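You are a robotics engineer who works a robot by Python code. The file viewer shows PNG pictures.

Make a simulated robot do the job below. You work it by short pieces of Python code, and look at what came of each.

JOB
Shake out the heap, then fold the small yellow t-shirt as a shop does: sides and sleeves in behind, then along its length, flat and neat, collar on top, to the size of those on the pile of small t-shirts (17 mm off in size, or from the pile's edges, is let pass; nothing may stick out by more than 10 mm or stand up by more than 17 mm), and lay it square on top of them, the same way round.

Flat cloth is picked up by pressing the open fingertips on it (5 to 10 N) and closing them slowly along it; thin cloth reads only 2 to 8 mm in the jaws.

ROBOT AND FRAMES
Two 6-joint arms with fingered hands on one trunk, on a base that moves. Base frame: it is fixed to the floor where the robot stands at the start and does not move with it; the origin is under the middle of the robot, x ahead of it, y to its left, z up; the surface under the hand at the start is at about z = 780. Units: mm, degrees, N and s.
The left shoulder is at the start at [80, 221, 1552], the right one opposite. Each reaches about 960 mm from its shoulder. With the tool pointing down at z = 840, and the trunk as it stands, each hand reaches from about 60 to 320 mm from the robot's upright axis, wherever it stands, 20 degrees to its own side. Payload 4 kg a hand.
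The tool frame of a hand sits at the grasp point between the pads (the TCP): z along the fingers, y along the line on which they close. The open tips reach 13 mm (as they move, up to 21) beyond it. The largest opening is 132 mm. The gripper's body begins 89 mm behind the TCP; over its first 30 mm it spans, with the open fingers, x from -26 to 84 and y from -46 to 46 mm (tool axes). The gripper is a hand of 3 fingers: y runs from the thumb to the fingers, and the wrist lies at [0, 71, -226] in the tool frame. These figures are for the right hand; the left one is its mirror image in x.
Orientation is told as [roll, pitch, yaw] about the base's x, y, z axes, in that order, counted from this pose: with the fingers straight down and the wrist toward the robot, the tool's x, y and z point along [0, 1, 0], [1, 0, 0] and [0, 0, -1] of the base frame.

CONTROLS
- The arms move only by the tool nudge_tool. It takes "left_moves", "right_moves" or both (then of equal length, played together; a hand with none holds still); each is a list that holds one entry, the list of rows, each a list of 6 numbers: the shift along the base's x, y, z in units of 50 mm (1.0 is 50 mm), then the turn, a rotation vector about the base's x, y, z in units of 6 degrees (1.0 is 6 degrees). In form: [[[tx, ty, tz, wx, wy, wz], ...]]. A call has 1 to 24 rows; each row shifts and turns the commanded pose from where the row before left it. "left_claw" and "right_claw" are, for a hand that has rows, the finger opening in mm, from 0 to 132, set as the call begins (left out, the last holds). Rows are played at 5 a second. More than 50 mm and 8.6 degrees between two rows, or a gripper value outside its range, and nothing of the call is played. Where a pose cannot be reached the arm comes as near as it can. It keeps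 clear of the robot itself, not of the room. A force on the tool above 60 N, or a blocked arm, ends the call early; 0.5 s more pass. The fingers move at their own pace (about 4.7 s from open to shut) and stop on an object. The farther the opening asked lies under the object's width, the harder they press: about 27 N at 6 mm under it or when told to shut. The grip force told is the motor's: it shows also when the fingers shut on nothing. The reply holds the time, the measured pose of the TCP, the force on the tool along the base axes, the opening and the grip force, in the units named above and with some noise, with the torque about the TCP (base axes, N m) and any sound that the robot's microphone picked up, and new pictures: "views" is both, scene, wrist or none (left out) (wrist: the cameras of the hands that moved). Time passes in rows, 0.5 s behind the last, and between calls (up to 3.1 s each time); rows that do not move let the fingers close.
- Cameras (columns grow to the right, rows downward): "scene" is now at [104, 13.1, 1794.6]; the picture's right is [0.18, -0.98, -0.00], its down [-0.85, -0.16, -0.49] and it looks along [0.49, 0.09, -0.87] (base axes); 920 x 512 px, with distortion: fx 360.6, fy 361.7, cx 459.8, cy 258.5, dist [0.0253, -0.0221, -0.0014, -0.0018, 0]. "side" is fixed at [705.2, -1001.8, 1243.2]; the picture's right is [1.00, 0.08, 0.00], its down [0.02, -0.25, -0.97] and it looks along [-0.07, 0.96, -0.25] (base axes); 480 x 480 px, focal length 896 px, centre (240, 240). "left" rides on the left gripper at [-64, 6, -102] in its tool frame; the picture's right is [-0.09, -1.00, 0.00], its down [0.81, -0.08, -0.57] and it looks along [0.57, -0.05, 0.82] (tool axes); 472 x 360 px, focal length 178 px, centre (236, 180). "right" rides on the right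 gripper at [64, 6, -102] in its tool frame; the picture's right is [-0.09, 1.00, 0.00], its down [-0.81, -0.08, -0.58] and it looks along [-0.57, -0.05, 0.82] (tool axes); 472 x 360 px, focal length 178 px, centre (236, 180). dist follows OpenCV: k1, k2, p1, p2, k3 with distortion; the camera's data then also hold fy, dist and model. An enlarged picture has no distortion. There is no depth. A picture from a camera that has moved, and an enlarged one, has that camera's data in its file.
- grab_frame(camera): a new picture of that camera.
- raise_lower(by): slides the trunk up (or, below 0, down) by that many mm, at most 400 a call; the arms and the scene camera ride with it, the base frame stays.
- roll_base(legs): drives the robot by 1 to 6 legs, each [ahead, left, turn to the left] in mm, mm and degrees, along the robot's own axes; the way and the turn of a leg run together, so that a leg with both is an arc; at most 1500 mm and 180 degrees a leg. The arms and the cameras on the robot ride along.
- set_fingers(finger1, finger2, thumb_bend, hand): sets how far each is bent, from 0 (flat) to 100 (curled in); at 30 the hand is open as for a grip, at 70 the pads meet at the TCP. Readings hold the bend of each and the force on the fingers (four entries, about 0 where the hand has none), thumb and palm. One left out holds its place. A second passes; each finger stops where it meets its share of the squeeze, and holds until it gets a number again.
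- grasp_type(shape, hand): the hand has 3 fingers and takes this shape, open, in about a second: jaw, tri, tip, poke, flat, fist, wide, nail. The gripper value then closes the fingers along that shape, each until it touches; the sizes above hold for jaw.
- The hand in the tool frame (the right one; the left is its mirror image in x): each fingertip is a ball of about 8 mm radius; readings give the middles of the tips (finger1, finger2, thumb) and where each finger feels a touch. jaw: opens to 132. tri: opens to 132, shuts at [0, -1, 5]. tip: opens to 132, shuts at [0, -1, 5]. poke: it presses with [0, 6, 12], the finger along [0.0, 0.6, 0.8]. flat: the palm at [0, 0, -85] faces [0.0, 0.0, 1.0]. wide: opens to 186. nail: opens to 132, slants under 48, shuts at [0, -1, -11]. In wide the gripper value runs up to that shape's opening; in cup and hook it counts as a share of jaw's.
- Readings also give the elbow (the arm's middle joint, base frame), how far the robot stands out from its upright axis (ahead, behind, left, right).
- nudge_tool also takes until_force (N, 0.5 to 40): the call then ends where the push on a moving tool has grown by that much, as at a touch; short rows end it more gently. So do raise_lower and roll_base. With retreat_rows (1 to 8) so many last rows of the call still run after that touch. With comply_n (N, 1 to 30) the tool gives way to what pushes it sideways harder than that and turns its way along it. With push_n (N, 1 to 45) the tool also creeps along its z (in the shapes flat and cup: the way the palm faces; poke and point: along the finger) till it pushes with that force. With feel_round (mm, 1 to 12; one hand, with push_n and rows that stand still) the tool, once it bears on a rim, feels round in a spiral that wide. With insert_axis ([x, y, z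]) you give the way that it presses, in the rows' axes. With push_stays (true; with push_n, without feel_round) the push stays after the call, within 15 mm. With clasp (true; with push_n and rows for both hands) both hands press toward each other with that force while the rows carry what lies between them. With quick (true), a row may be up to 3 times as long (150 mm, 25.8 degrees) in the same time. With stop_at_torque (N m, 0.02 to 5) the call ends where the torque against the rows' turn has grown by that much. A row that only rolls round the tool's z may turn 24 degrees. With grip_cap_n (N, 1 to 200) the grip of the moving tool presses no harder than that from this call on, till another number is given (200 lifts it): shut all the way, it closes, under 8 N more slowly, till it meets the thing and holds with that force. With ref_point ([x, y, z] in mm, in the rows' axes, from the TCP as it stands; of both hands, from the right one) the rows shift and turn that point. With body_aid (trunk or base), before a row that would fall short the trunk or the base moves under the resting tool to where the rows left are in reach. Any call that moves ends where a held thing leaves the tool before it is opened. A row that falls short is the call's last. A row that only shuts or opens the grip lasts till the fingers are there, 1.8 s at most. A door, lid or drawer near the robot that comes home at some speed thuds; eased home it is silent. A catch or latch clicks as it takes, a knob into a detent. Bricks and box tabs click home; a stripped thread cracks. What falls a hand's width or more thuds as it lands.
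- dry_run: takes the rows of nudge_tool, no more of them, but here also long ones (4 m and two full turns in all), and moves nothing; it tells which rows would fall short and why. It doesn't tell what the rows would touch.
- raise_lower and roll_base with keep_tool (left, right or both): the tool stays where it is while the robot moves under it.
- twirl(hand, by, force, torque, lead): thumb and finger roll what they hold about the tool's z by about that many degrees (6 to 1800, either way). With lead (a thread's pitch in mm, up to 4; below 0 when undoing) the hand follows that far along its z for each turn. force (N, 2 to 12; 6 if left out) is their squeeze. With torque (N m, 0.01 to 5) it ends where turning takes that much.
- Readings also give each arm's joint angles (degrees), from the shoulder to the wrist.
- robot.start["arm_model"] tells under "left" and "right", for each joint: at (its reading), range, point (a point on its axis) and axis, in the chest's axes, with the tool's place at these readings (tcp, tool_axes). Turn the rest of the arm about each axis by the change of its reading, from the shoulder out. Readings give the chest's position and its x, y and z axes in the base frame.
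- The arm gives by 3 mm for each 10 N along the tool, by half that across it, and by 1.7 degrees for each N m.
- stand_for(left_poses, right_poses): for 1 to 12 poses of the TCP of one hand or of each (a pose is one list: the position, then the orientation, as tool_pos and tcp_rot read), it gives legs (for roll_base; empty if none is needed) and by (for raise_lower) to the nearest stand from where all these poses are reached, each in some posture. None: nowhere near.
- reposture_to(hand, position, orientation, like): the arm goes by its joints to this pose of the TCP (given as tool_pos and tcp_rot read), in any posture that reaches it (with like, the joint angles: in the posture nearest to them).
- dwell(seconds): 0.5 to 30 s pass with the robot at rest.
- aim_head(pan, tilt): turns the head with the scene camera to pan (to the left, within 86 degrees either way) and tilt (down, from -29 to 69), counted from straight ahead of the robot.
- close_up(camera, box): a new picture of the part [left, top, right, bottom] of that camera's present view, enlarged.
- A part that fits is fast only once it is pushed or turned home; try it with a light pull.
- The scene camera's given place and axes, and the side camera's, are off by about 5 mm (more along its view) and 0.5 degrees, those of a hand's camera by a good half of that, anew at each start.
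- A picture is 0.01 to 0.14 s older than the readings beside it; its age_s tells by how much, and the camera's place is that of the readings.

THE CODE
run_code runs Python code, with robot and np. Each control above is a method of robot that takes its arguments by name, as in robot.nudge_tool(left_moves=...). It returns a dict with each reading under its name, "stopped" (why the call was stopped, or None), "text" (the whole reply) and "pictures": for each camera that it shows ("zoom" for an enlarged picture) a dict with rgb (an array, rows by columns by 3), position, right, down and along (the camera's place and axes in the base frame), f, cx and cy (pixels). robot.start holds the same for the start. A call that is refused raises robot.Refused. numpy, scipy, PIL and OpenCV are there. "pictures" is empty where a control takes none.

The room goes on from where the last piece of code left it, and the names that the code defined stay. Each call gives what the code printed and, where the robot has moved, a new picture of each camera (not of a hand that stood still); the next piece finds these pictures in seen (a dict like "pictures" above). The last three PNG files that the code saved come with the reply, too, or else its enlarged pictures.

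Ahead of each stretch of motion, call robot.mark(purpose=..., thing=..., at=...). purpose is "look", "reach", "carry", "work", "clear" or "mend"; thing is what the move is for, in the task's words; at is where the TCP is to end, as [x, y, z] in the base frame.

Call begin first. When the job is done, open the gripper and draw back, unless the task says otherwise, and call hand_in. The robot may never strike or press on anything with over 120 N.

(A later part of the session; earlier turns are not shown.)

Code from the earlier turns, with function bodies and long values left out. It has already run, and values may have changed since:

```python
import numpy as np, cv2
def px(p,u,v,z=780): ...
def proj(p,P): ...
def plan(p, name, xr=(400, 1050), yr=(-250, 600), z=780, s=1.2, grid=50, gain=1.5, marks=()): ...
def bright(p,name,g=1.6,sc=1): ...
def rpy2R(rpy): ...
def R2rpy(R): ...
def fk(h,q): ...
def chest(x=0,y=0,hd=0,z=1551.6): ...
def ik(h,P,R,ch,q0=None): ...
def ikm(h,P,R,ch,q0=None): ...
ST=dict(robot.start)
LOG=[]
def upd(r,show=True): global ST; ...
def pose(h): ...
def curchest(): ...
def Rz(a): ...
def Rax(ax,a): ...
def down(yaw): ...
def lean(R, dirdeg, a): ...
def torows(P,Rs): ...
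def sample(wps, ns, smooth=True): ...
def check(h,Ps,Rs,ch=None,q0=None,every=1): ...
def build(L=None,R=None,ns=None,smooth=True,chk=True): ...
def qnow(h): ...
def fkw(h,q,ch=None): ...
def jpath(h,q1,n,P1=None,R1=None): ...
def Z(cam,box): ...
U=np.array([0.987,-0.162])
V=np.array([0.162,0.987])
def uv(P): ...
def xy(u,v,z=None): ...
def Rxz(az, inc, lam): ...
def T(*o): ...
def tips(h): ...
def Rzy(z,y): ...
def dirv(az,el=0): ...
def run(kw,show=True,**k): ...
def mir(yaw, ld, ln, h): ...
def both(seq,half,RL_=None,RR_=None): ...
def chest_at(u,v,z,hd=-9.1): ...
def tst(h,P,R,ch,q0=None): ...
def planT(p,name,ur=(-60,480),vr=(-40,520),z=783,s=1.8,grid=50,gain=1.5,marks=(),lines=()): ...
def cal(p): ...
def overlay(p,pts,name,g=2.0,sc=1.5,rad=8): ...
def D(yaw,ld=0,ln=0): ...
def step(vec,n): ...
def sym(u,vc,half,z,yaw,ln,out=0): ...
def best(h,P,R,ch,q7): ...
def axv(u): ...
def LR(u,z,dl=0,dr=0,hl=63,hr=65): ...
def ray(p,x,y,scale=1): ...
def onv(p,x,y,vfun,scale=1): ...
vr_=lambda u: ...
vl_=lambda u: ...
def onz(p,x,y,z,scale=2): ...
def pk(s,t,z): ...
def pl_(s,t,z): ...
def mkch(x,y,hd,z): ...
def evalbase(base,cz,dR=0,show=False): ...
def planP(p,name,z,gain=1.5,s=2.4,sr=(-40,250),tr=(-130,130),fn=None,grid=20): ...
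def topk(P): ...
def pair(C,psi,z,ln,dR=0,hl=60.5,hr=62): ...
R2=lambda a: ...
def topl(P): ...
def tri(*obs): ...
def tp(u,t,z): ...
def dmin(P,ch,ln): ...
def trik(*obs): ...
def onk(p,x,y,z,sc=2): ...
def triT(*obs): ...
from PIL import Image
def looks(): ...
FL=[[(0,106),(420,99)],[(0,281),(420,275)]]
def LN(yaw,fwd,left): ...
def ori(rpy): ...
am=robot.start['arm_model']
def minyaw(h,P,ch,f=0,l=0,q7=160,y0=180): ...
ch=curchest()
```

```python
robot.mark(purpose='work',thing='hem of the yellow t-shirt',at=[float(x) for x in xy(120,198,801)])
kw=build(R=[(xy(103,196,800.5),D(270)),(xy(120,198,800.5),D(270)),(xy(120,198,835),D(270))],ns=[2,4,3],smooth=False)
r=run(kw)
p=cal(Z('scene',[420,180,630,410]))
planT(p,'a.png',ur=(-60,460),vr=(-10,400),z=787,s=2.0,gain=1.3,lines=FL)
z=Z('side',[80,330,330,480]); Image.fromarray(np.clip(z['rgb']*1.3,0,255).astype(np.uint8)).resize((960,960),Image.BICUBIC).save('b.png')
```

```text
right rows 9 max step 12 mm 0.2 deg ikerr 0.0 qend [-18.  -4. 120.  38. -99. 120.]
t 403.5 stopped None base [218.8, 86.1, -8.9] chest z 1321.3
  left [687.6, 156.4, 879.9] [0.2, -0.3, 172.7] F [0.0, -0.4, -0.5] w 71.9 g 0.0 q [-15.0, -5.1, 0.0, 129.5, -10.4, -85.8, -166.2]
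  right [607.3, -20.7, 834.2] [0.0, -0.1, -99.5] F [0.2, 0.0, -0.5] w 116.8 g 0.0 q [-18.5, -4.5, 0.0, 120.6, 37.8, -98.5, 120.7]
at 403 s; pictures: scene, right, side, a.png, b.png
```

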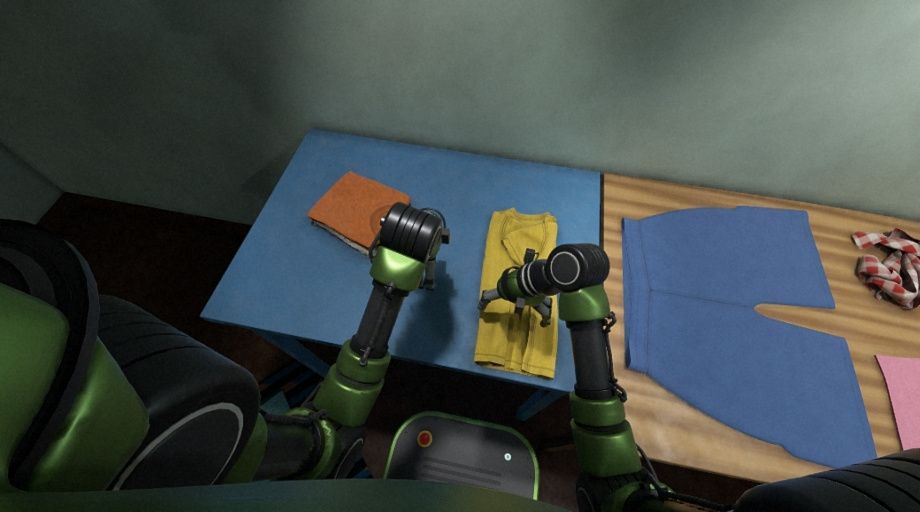

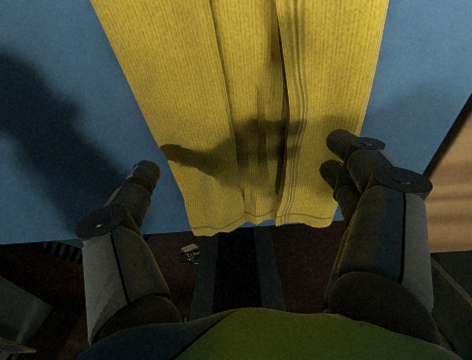

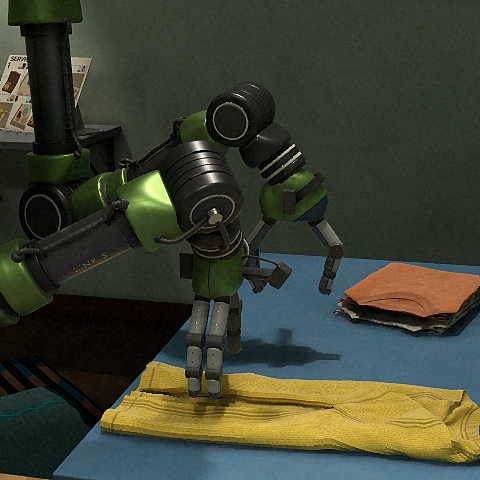

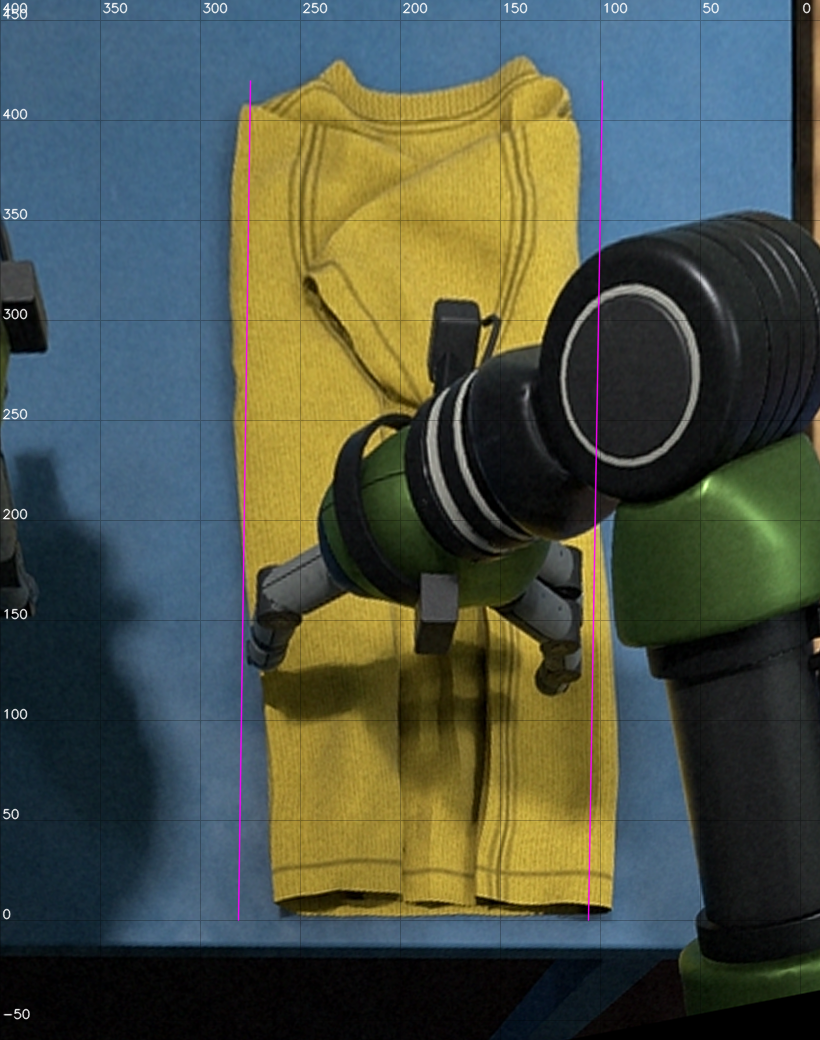

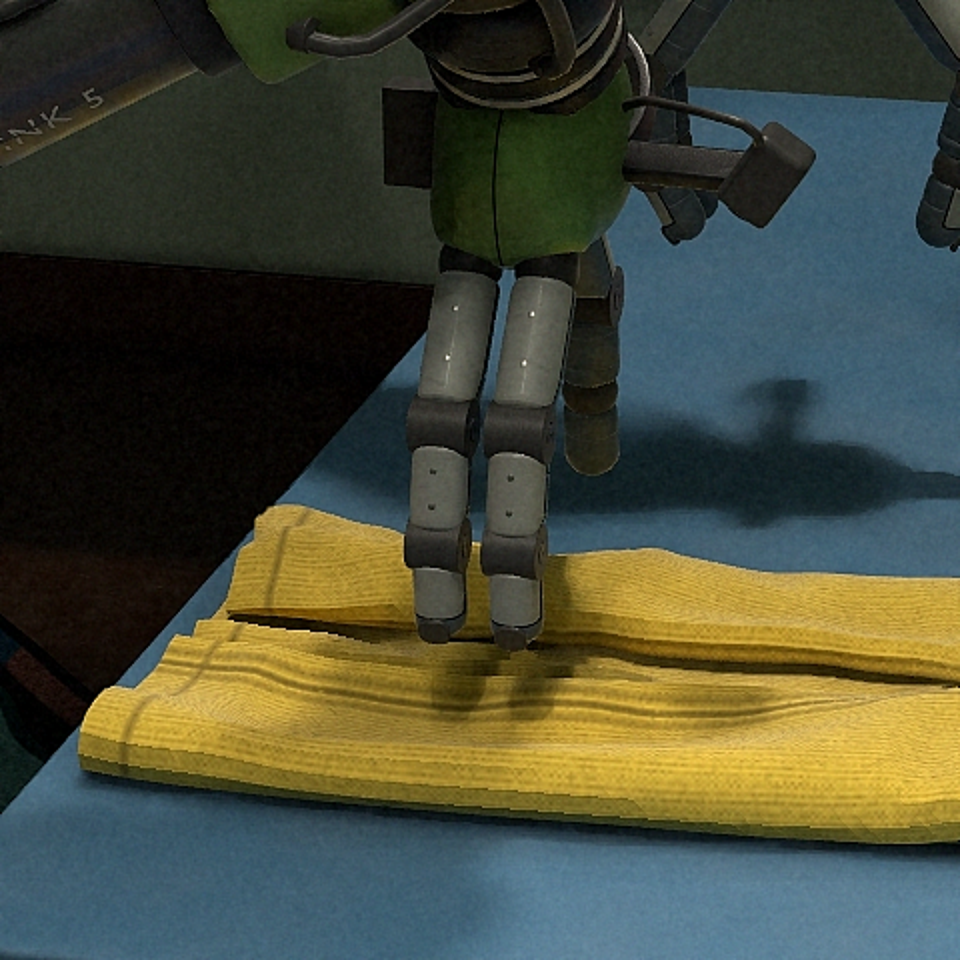

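```python
ql=robot.grab_frame(camera='left')['pictures']['left']; qr=robot.grab_frame(camera='right')['pictures']['right']
zr=Z('right',[130,170,370,300])
planT(zr,'a.png',ur=(-40,80),vr=(60,300),z=781.5,s=4,gain=1.5,grid=10)
zl=Z('left',[0,60,240,300])
planT(zl,'b.png',ur=(-40,140),vr=(180,420),z=781.5,s=4,gain=1.7,grid=10)
zc=cal(Z('scene',[450,335,580,400]))
planT(zc,'c.png',ur=(-40,80),vr=(60,300),z=781.5,s=4,gain=1.5,grid=10);
```

```text
at 403 s; pictures: a.png, b.png, c.png
```

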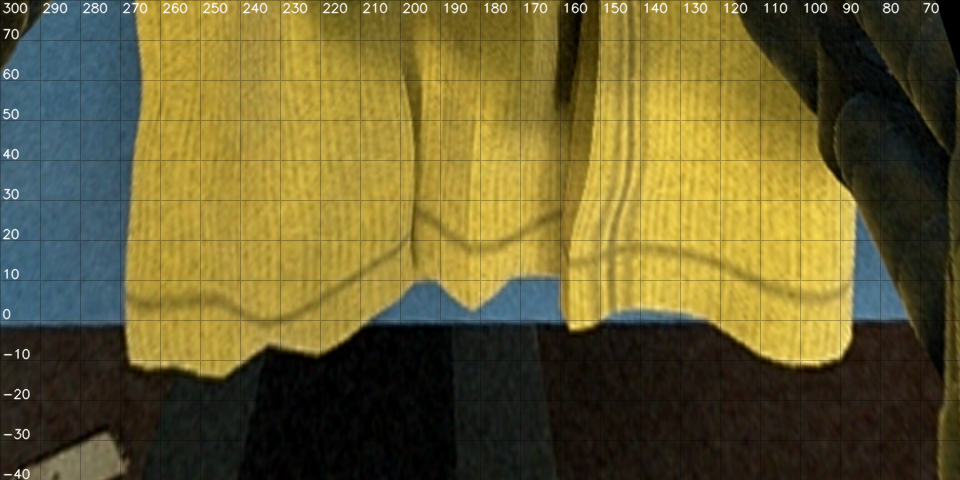

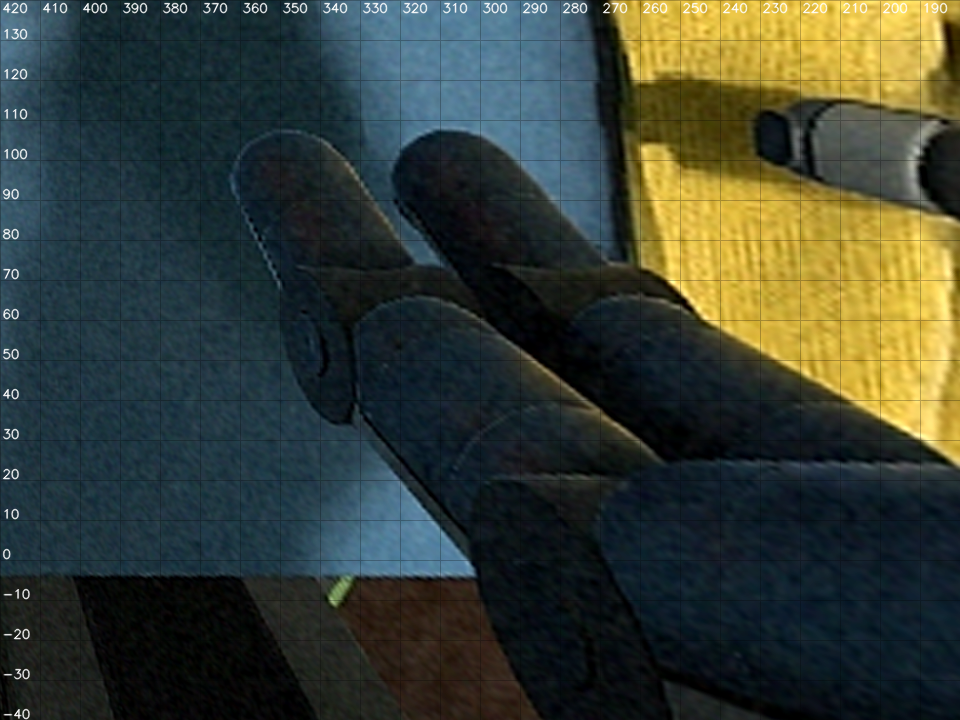

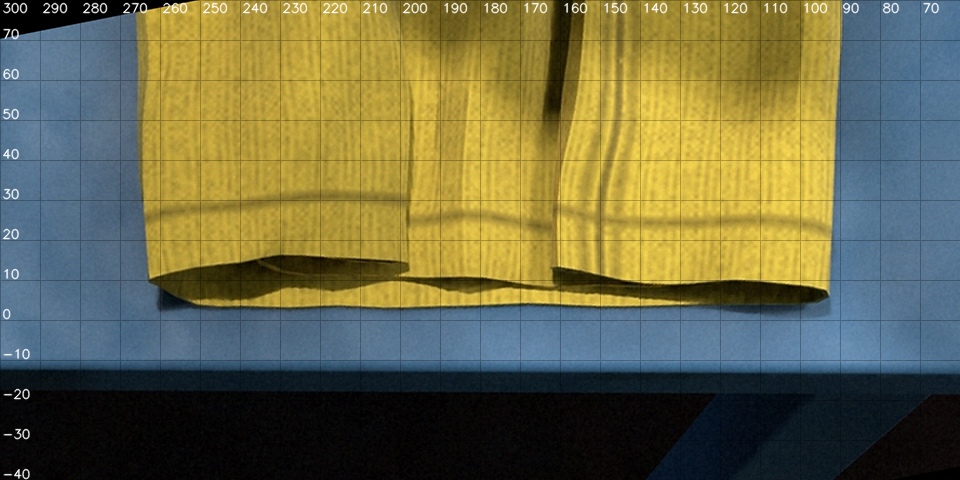

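```python
robot.mark(purpose='reach',thing='hem of the yellow t-shirt',at=[float(x) for x in xy(22,243,797)])
kw=build(L=[(xy(120,350,878),D(182)),(xy(45,272,858),LN(180,3,0)),(xy(23,244,828),LN(180,4,0))],
         R=[(xy(95,170,850),D(255)),(xy(45,125,850),LN(225,2,2)),(xy(24,113,828),LN(210,3,3))],ns=[5,7,5])
r=run(kw,left_claw=26,right_claw=26)
zr=Z('right',[110,70,360,270]); zl=Z('left',[110,70,360,270])
a=planT(zr,None,ur=(-40,80),vr=(50,170),z=781.5,s=4,gain=1.6,grid=10)
b=planT(zl,None,ur=(-40,80),vr=(190,310),z=781.5,s=4,gain=1.8,grid=10)
Image.fromarray(np.hstack([b,a])).save('a.png')
for h in('left','right'): print([ (uv(t),round(t[2],1)) for t in tips(h)])
```

```text
left rows 17 max step 18 mm 0.5 deg ikerr 0.0 qend [ -58.  -17.  129.  -36.  -86. -129.]
right rows 17 max step 11 mm 4.3 deg ikerr 0.0 qend [-17. -35. 140.  11. -63. 166.]
t 408.1 stopped None base [218.8, 86.1, -8.9] chest z 1321.3
  left [519.7, 40.3, 827.2] [0.0, 4.1, 170.5] F [-0.7, 0.0, -0.9] w 26.2 g 0.1 q [-58.4, -17.1, 0.0, 129.6, -36.2, -86.0, -128.4]
  right [499.5, -88.5, 828.9] [-0.9, 4.3, -158.9] F [0.5, 0.2, -0.3] w 25.8 g 0.1 q [-17.1, -35.3, 0.0, 140.9, 10.9, -62.6, 166.1]
[(array([  3.1, 256. ]), np.float64(820.6)), (array([  3.1, 232. ]), np.float64(821.4)), (array([ 45.4, 243. ]), np.float64(824.5))]
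[(array([12.4, 92.7]), np.float64(822.2)), (array([ -0. , 113.7]), np.float64(822.5)), (array([ 44.2, 124.8]), np.float64(826.8))]
at 408 s; pictures: scene, right, left, side, a.png
```

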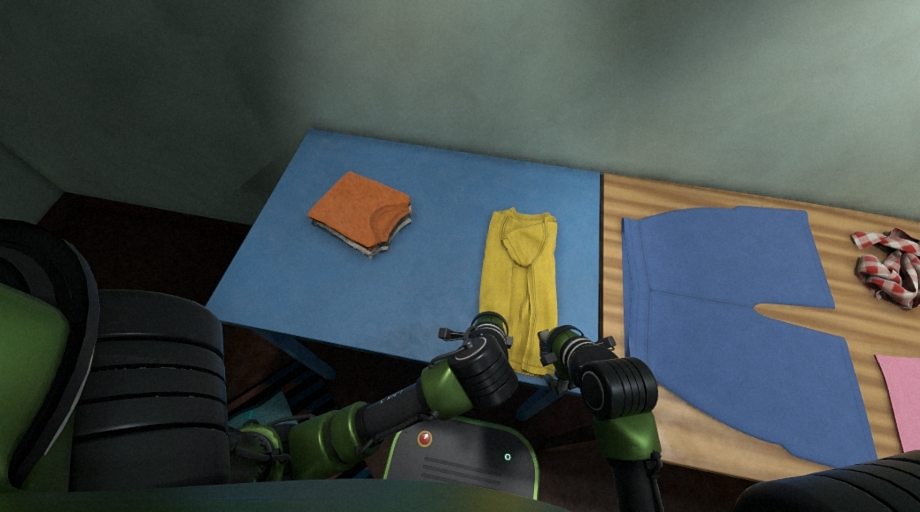

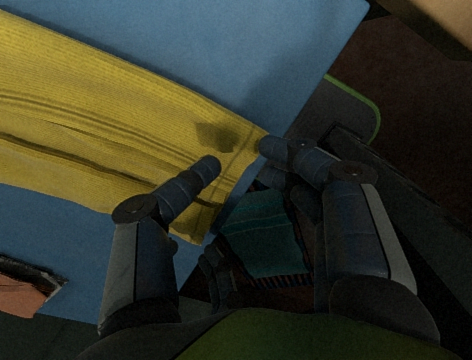

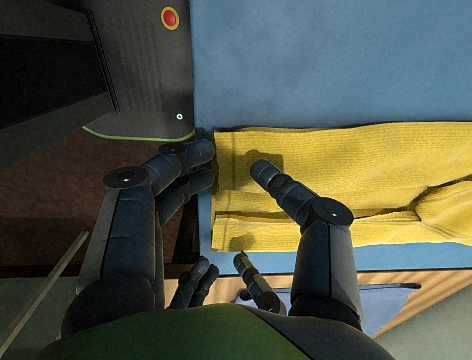

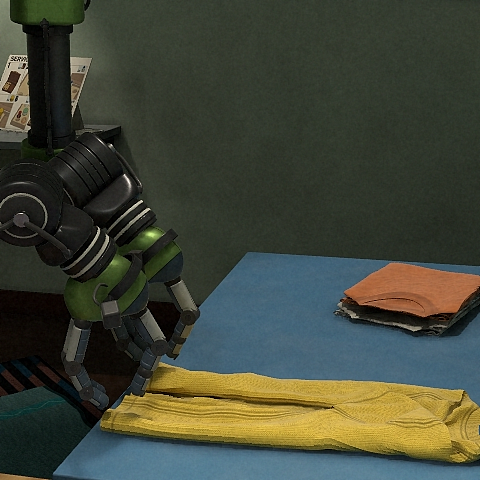

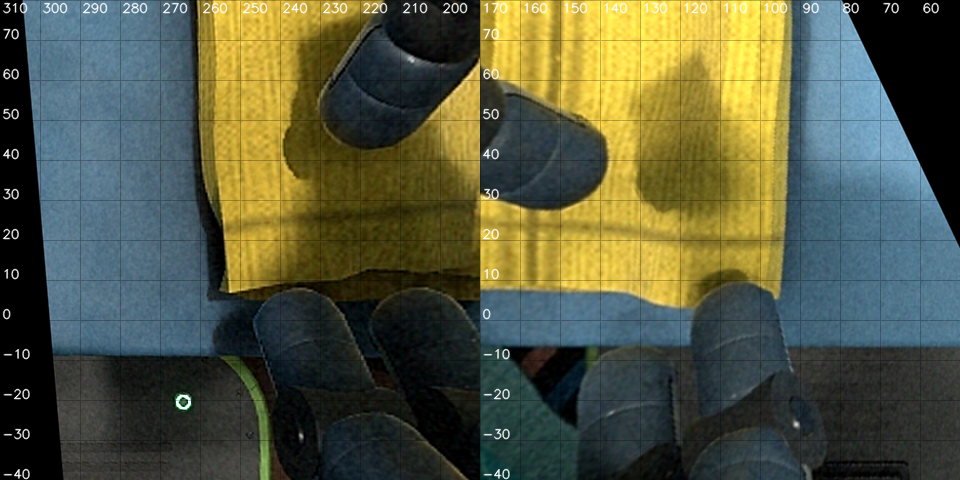

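```python
kw=build(L=[(xy(18,241,812),LN(180,3,0)),(xy(18,241,801),LN(180,3,0))],
         R=[(xy(20,107,812),LN(210,2,1.2)),(xy(20,107,801),LN(210,2,1.2))],ns=[3,3])
r=run(kw,show=False)
r=upd(robot.nudge_tool(left_moves=[step([0,0,-1],3)],right_moves=[step([0,0,-1],3)],push_n=6))
for h in('left','right'): print([ (uv(t),round(t[2],1)) for t in tips(h)],ST[h+'_finger forces'])
zr=Z('right',[130,90,340,250]); zl=Z('left',[130,90,340,250])
Image.fromarray(np.clip(np.hstack([zl['rgb'],zr['rgb']])*1.6,0,255).astype(np.uint8)).resize((1416,540),Image.BICUBIC).save('a.png')
```

```text
left rows 6 max step 6 mm 0.4 deg ikerr 0.0 qend [ -58.  -17.  125.  -35.  -83. -126.]
right rows 6 max step 7 mm 0.7 deg ikerr 0.0 qend [-17. -35. 136.  10. -60. 166.]
t 411.1 stopped None base [218.8, 86.1, -8.9] chest z 1321.5
  left [514.1, 37.7, 795.8] [0.2, 3.3, 170.5] F [0.4, 0.2, 3.1] w 26.2 g 0.3 q [-59.0, -18.1, 0.0, 125.1, -36.1, -82.4, -124.5]
  right [494.6, -93.9, 795.6] [0.2, 2.6, -159.4] F [0.3, -0.2, 5.9] w 26.2 g 0.1 q [-17.7, -35.9, 0.0, 136.0, 9.2, -58.4, 166.2]
[(array([ -2.1, 252.6]), np.float64(789.5)), (array([ -2. , 228.6]), np.float64(790.4)), (array([ 40.2, 239.5]), np.float64(792.8))] [0.8, 0.0, 0.0, 0.1, 0.1, 0.0]
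[(array([ 8.1, 86.5]), np.float64(789.8)), (array([ -4.1, 107.6]), np.float64(789.6)), (array([ 39.4, 118.4]), np.float64(792.4))] [0.7, 0.1, 0.0, 0.0, 0.1, 0.1]
at 411 s; pictures: scene, right, left, side, a.png
```

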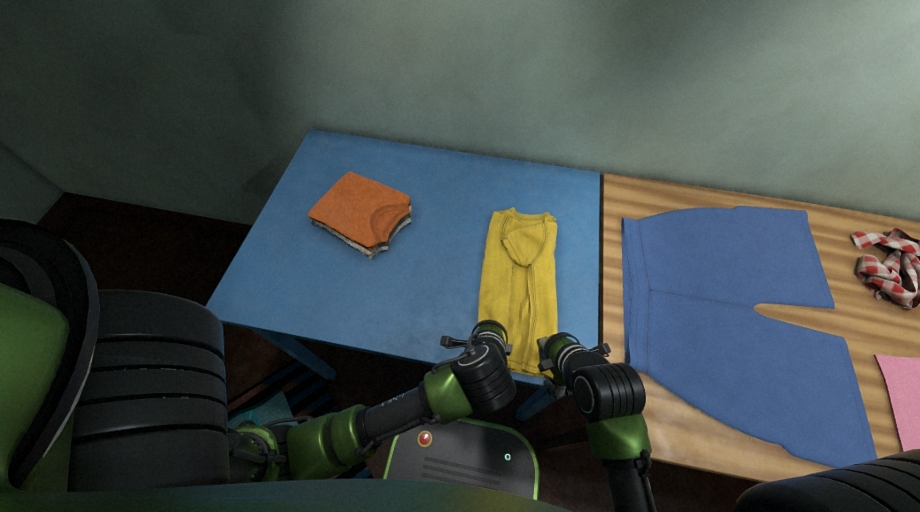

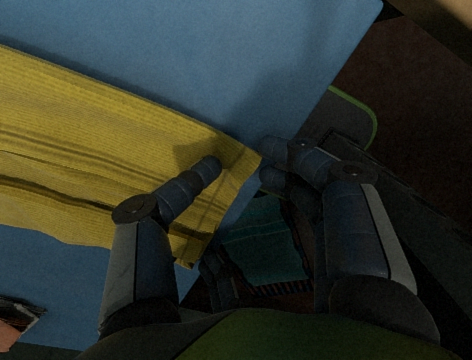

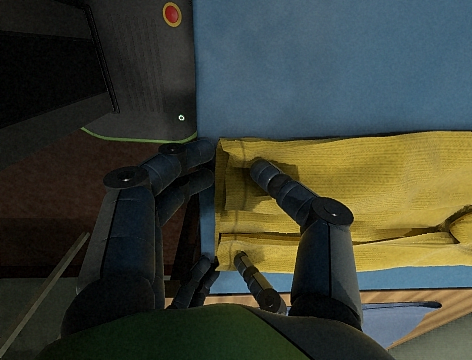

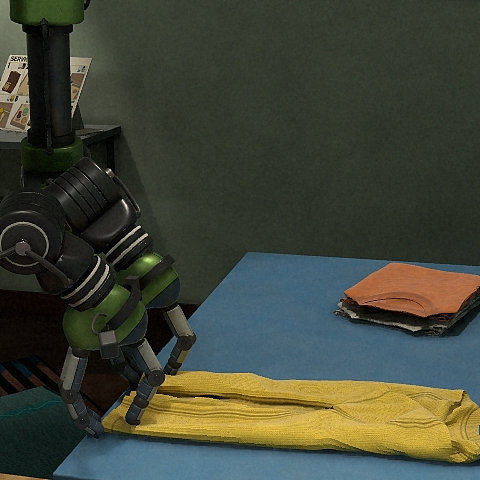

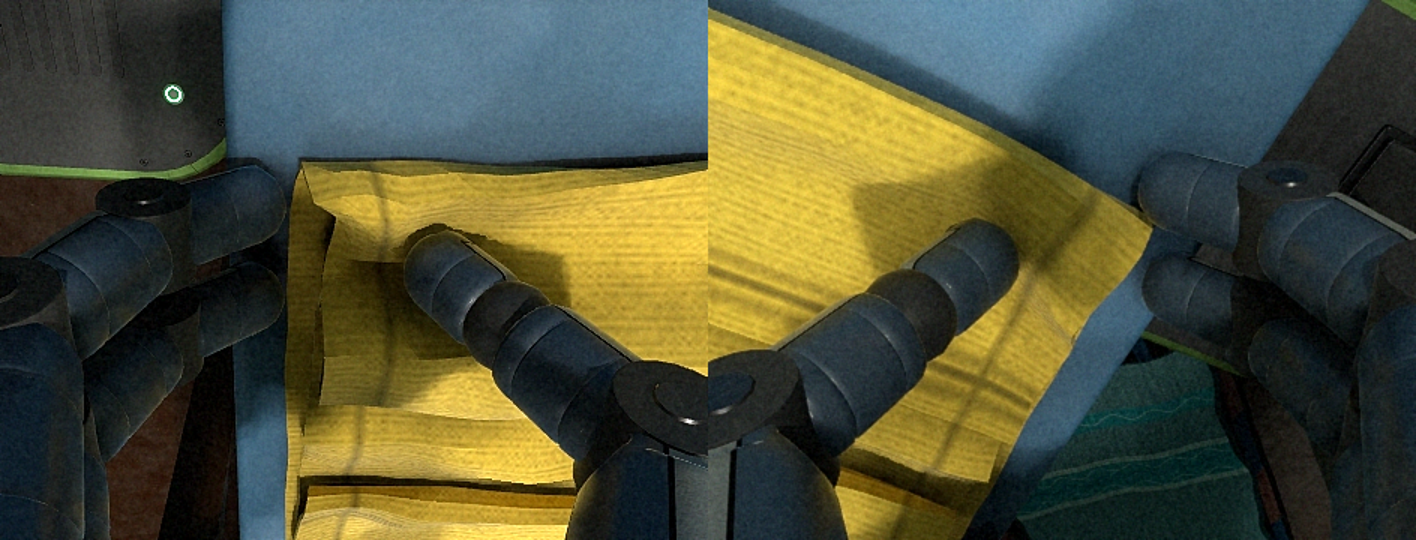

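```python
robot.mark(purpose='work',thing='hem of the yellow t-shirt',at=[float(x) for x in xy(30,241,796)])
def uvv(du,dv,dz=0): return np.r_[du*U[:2]+dv*V[:2],dz]
z6=[[0.0]*6]
r=upd(robot.nudge_tool(left_moves=[step(uvv(12,0),4)+z6*4],right_moves=[step(uvv(10.4,6),4)+z6*4],left_claw=0,right_claw=0,push_n=6))
for h in('left','right'): print([ (uv(t),round(t[2],1)) for t in tips(h)],ST[h+'_fingertips'])
zr=Z('right',[130,90,340,250]); zl=Z('left',[130,90,340,250])
Image.fromarray(np.clip(np.hstack([zl['rgb'],zr['rgb']])*1.6,0,255).astype(np.uint8)).resize((1416,540),Image.BICUBIC).save('a.png')
```

```text
t 413.1 stopped None base [218.8, 86.1, -8.9] chest z 1321.3
  left [525.4, 35.6, 796.0] [0.2, 3.3, 170.5] F [-0.8, -0.9, 3.3] w 0.0 g 27.0 q [-56.9, -17.0, 0.0, 124.4, -35.1, -81.4, -126.4]
  right [505.4, -89.5, 795.9] [0.0, 2.3, -159.4] F [0.0, -0.2, 4.2] w 0.0 g 26.8 q [-18.4, -33.6, 0.0, 135.1, 8.6, -59.9, 167.4]
[(array([ 26. , 251.7]), np.float64(790.0)), (array([ 25.6, 227.2]), np.float64(790.5)), (array([ 37.8, 240.2]), np.float64(793.2))] [[-11.5, 4.3, 5.7], [13.0, 4.6, 5.3], [-0.1, -7.7, 3.2]]
[(array([ 33.9, 100.4]), np.float64(790.2)), (array([ 21.7, 120.8]), np.float64(791.3)), (array([ 41.4, 119.4]), np.float64(793.4))] [[13.0, 3.7, 5.6], [-10.7, 4.1, 4.4], [0.3, -12.4, 3.0]]
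at 413 s; pictures: scene, right, left, side, a.png
```

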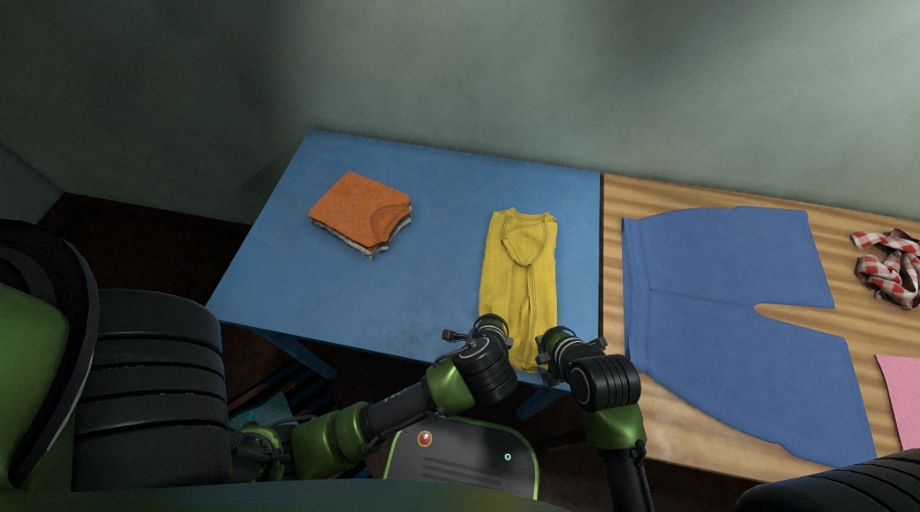

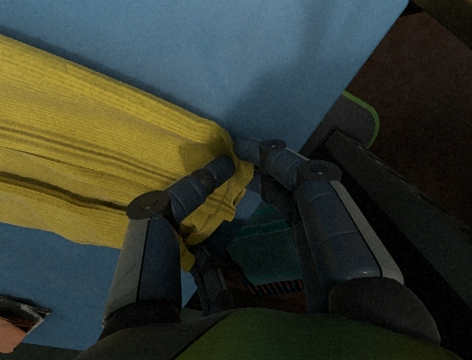

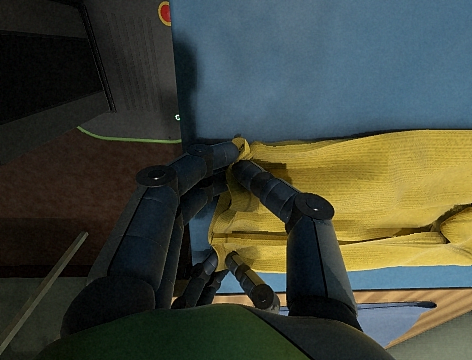

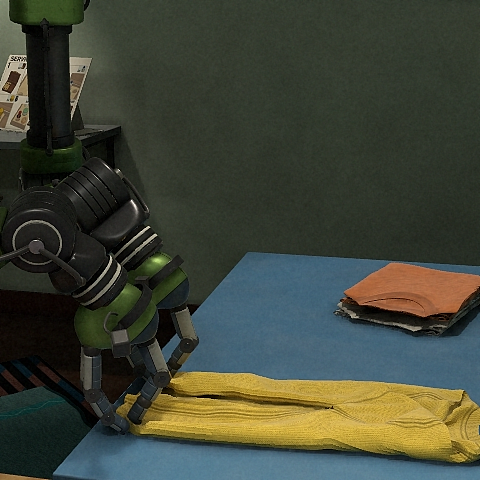

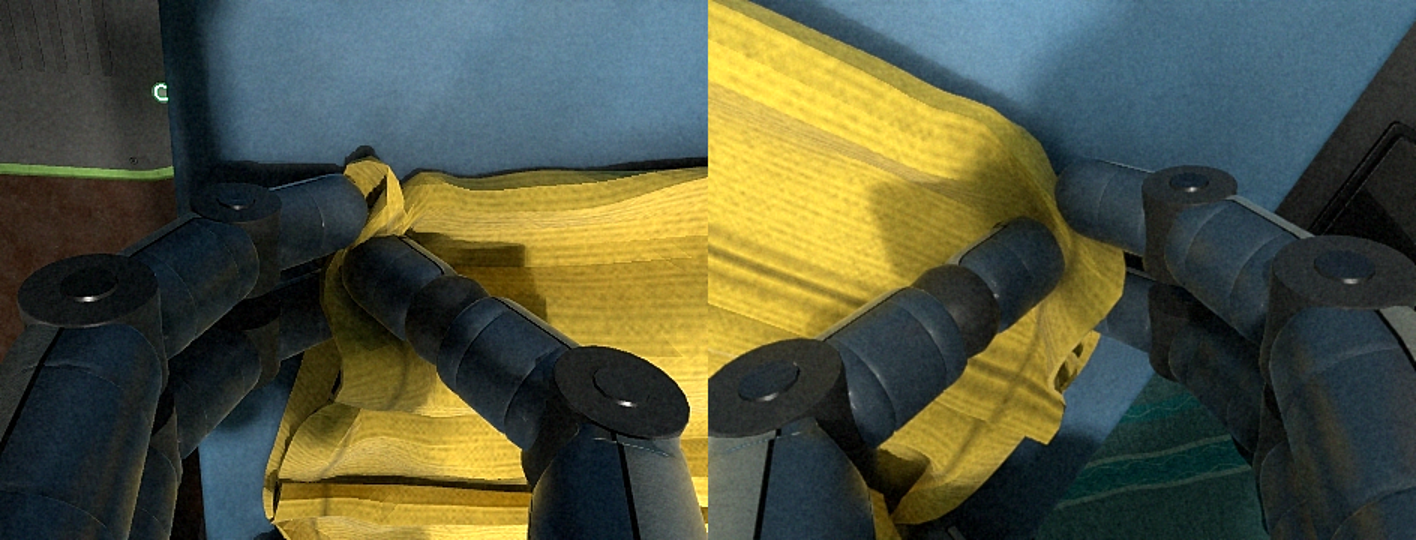

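```python
robot.mark(purpose='work',thing='lengthwise fold of the yellow t-shirt',at=[float(x) for x in xy(368,260,828)])
kw=build(L=[(xy(32,241,815),LN(180,2,0)),(xy(40,242,845),LN(180,0.01,0))],
         R=[(xy(32,113,815),LN(210,2,2)),(xy(40,114,845),LN(210,0,3))],ns=[3,3])
r=run(kw)
zr=Z('right',[90,60,380,290]); zl=Z('left',[90,60,380,290])
Image.fromarray(np.clip(np.hstack([zl['rgb'],zr['rgb']])*1.6,0,255).astype(np.uint8)).resize((1416,540),Image.BICUBIC).save('a.png')
z=Z('side',[60,300,260,480]); Image.fromarray(np.clip(z['rgb']*1.3,0,255).astype(np.uint8)).resize((960,960),Image.BICUBIC).save('b.png')
```

```text
left rows 6 max step 12 mm 0.7 deg ikerr 0.0 qend [ -52.  -12.  129.  -30.  -90. -136.]
right rows 6 max step 12 mm 0.7 deg ikerr 0.0 qend [-14. -28. 141.  13. -73. 166.]
t 415.5 stopped None base [218.8, 86.1, -8.9] chest z 1321.3
  left [536.5, 36.0, 843.2] [-0.1, -0.3, 170.9] F [-0.6, 0.1, -0.9] w 0.0 g 26.6 q [-52.7, -12.4, 0.0, 129.6, -30.5, -90.3, -135.1]
  right [515.2, -89.7, 841.9] [-2.6, 1.4, -159.5] F [0.3, -0.1, -0.6] w 0.0 g 27.2 q [-15.0, -29.3, 0.0, 140.8, 12.1, -71.8, 166.8]
at 415 s; pictures: scene, right, left, side, a.png, b.png
```

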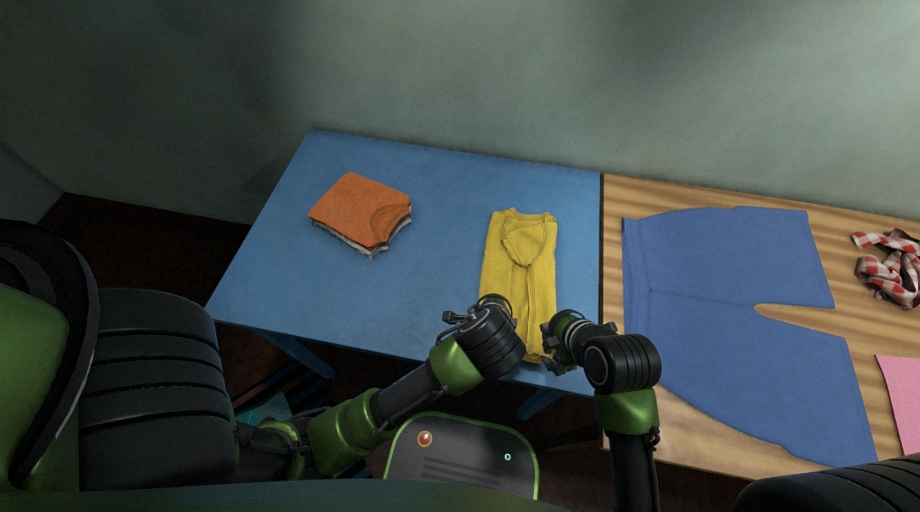

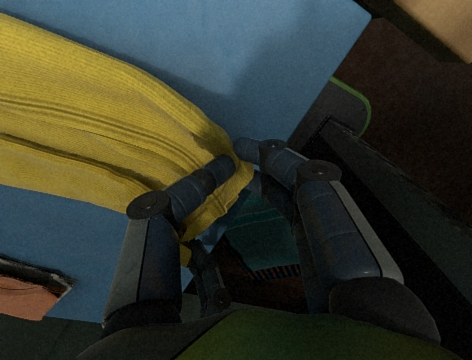

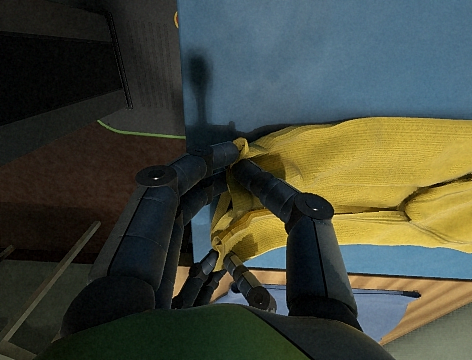

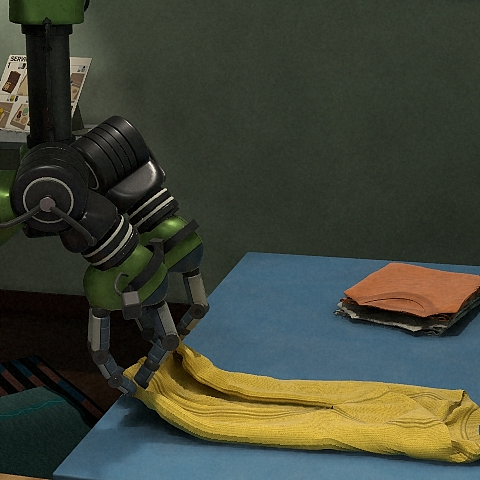

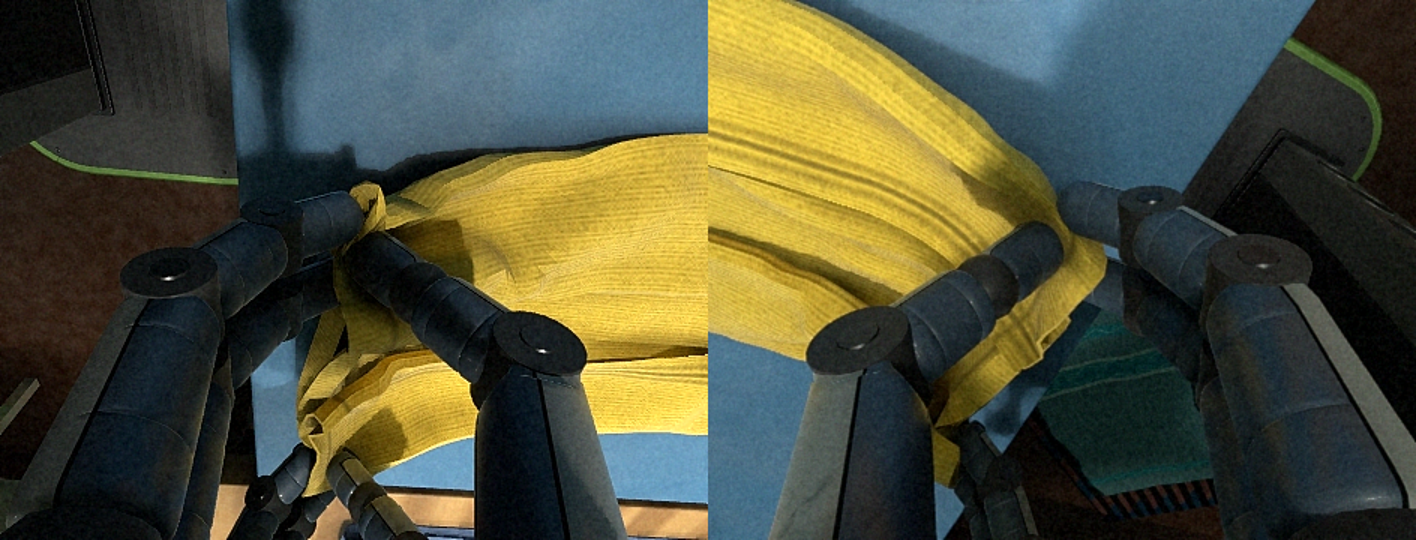

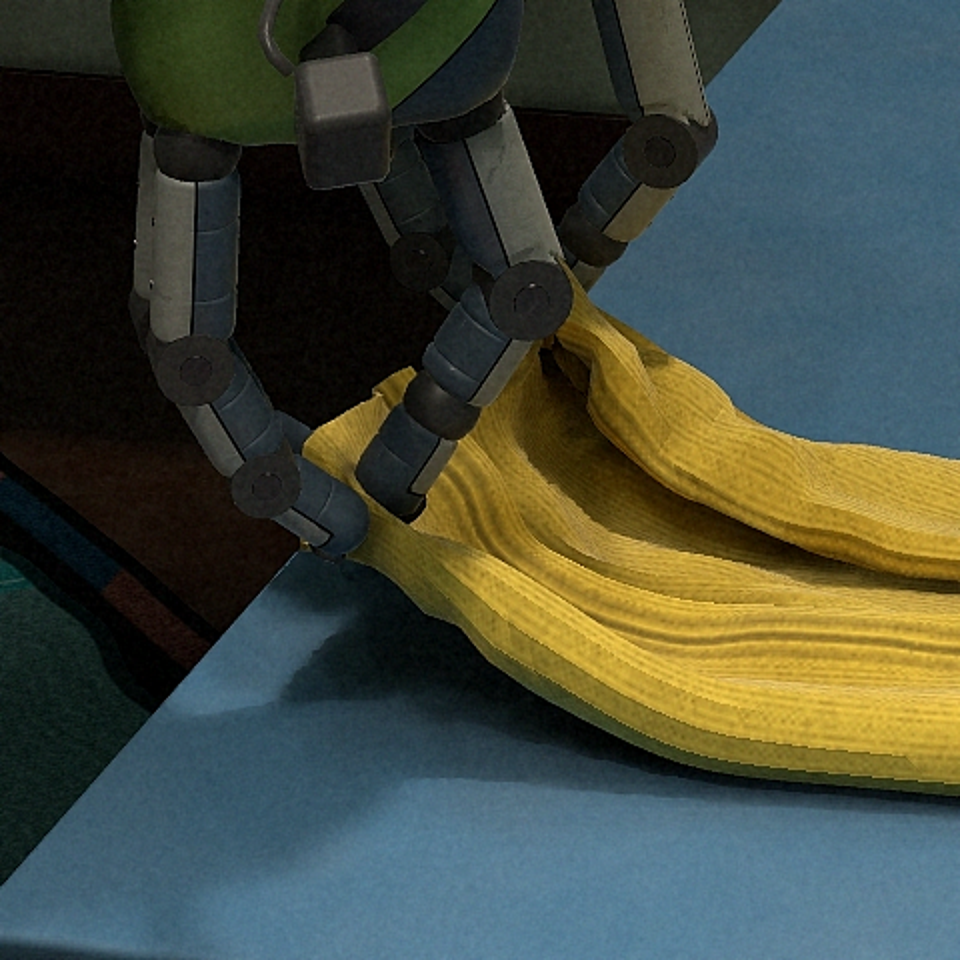

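```python
path=[(88,905,0.2,-1),(152,940,0.4,-2),(222,945,0.6,-4),(288,921,0.8,-6),(332,878,0.95,-8),(352,842,1.0,-9)]
Lw=[(xy(u,242+18*a,z),LN(180+2*a,f,0)) for u,z,a,f in path]
Rw=[(xy(u,114+18*a,z),LN(210-8*a,f,3-2*a)) for u,z,a,f in path]
kw=build(L=Lw,R=Rw,ns=[4,4,4,4,4,4])
r=run(kw)
FL=[[(190,103),(430,111)],[(190,281),(430,283)]]
p=cal(Z('scene',[420,180,630,410]))
planT(p,'a.png',ur=(100,460),vr=(-10,400),z=795,s=2.2,gain=1.3,lines=FL)
z=Z('side',[220,320,480,480]); Image.fromarray(np.clip(z['rgb']*1.3,0,255).astype(np.uint8)).resize((960,960),Image.BICUBIC).save('b.png')
ql=robot.grab_frame(camera='left')['pictures']['left']; qr=robot.grab_frame(camera='right')['pictures']['right']
a=planT(ql,None,ur=(170,460),vr=(180,330),z=795,s=3,gain=1.7,lines=FL,grid=20); b=planT(qr,None,ur=(170,460),vr=(60,210),z=795,s=3,gain=1.6,lines=FL,grid=20)
Image.fromarray(np.hstack([a,b])).save('c.png')
```

```text
left rows 24 max step 21 mm 0.5 deg ikerr 0.0 qend [ -22.   30.   76.  -12.  -78. -157.]
right rows 24 max step 21 mm 0.7 deg ikerr 0.0 qend [ -9.  25.  84.  11. -78. 169.]
t 421.5 stopped None base [218.8, 86.1, -8.9] chest z 1321.3
  left [845.8, 3.5, 842.5] [-0.3, -8.6, 172.5] F [-0.7, -0.6, -0.8] w 0.0 g 27.1 q [-22.1, 28.6, 0.0, 79.1, -12.5, -78.6, -157.3]
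  right [826.2, -124.1, 842.7] [-4.5, -8.0, -167.0] F [0.0, 0.1, 0.0] w 0.2 g 26.7 q [-8.5, 24.3, 0.0, 85.8, 10.7, -79.5, 169.3]
at 422 s; pictures: scene, right, left, side, a.png, b.png, c.png
```

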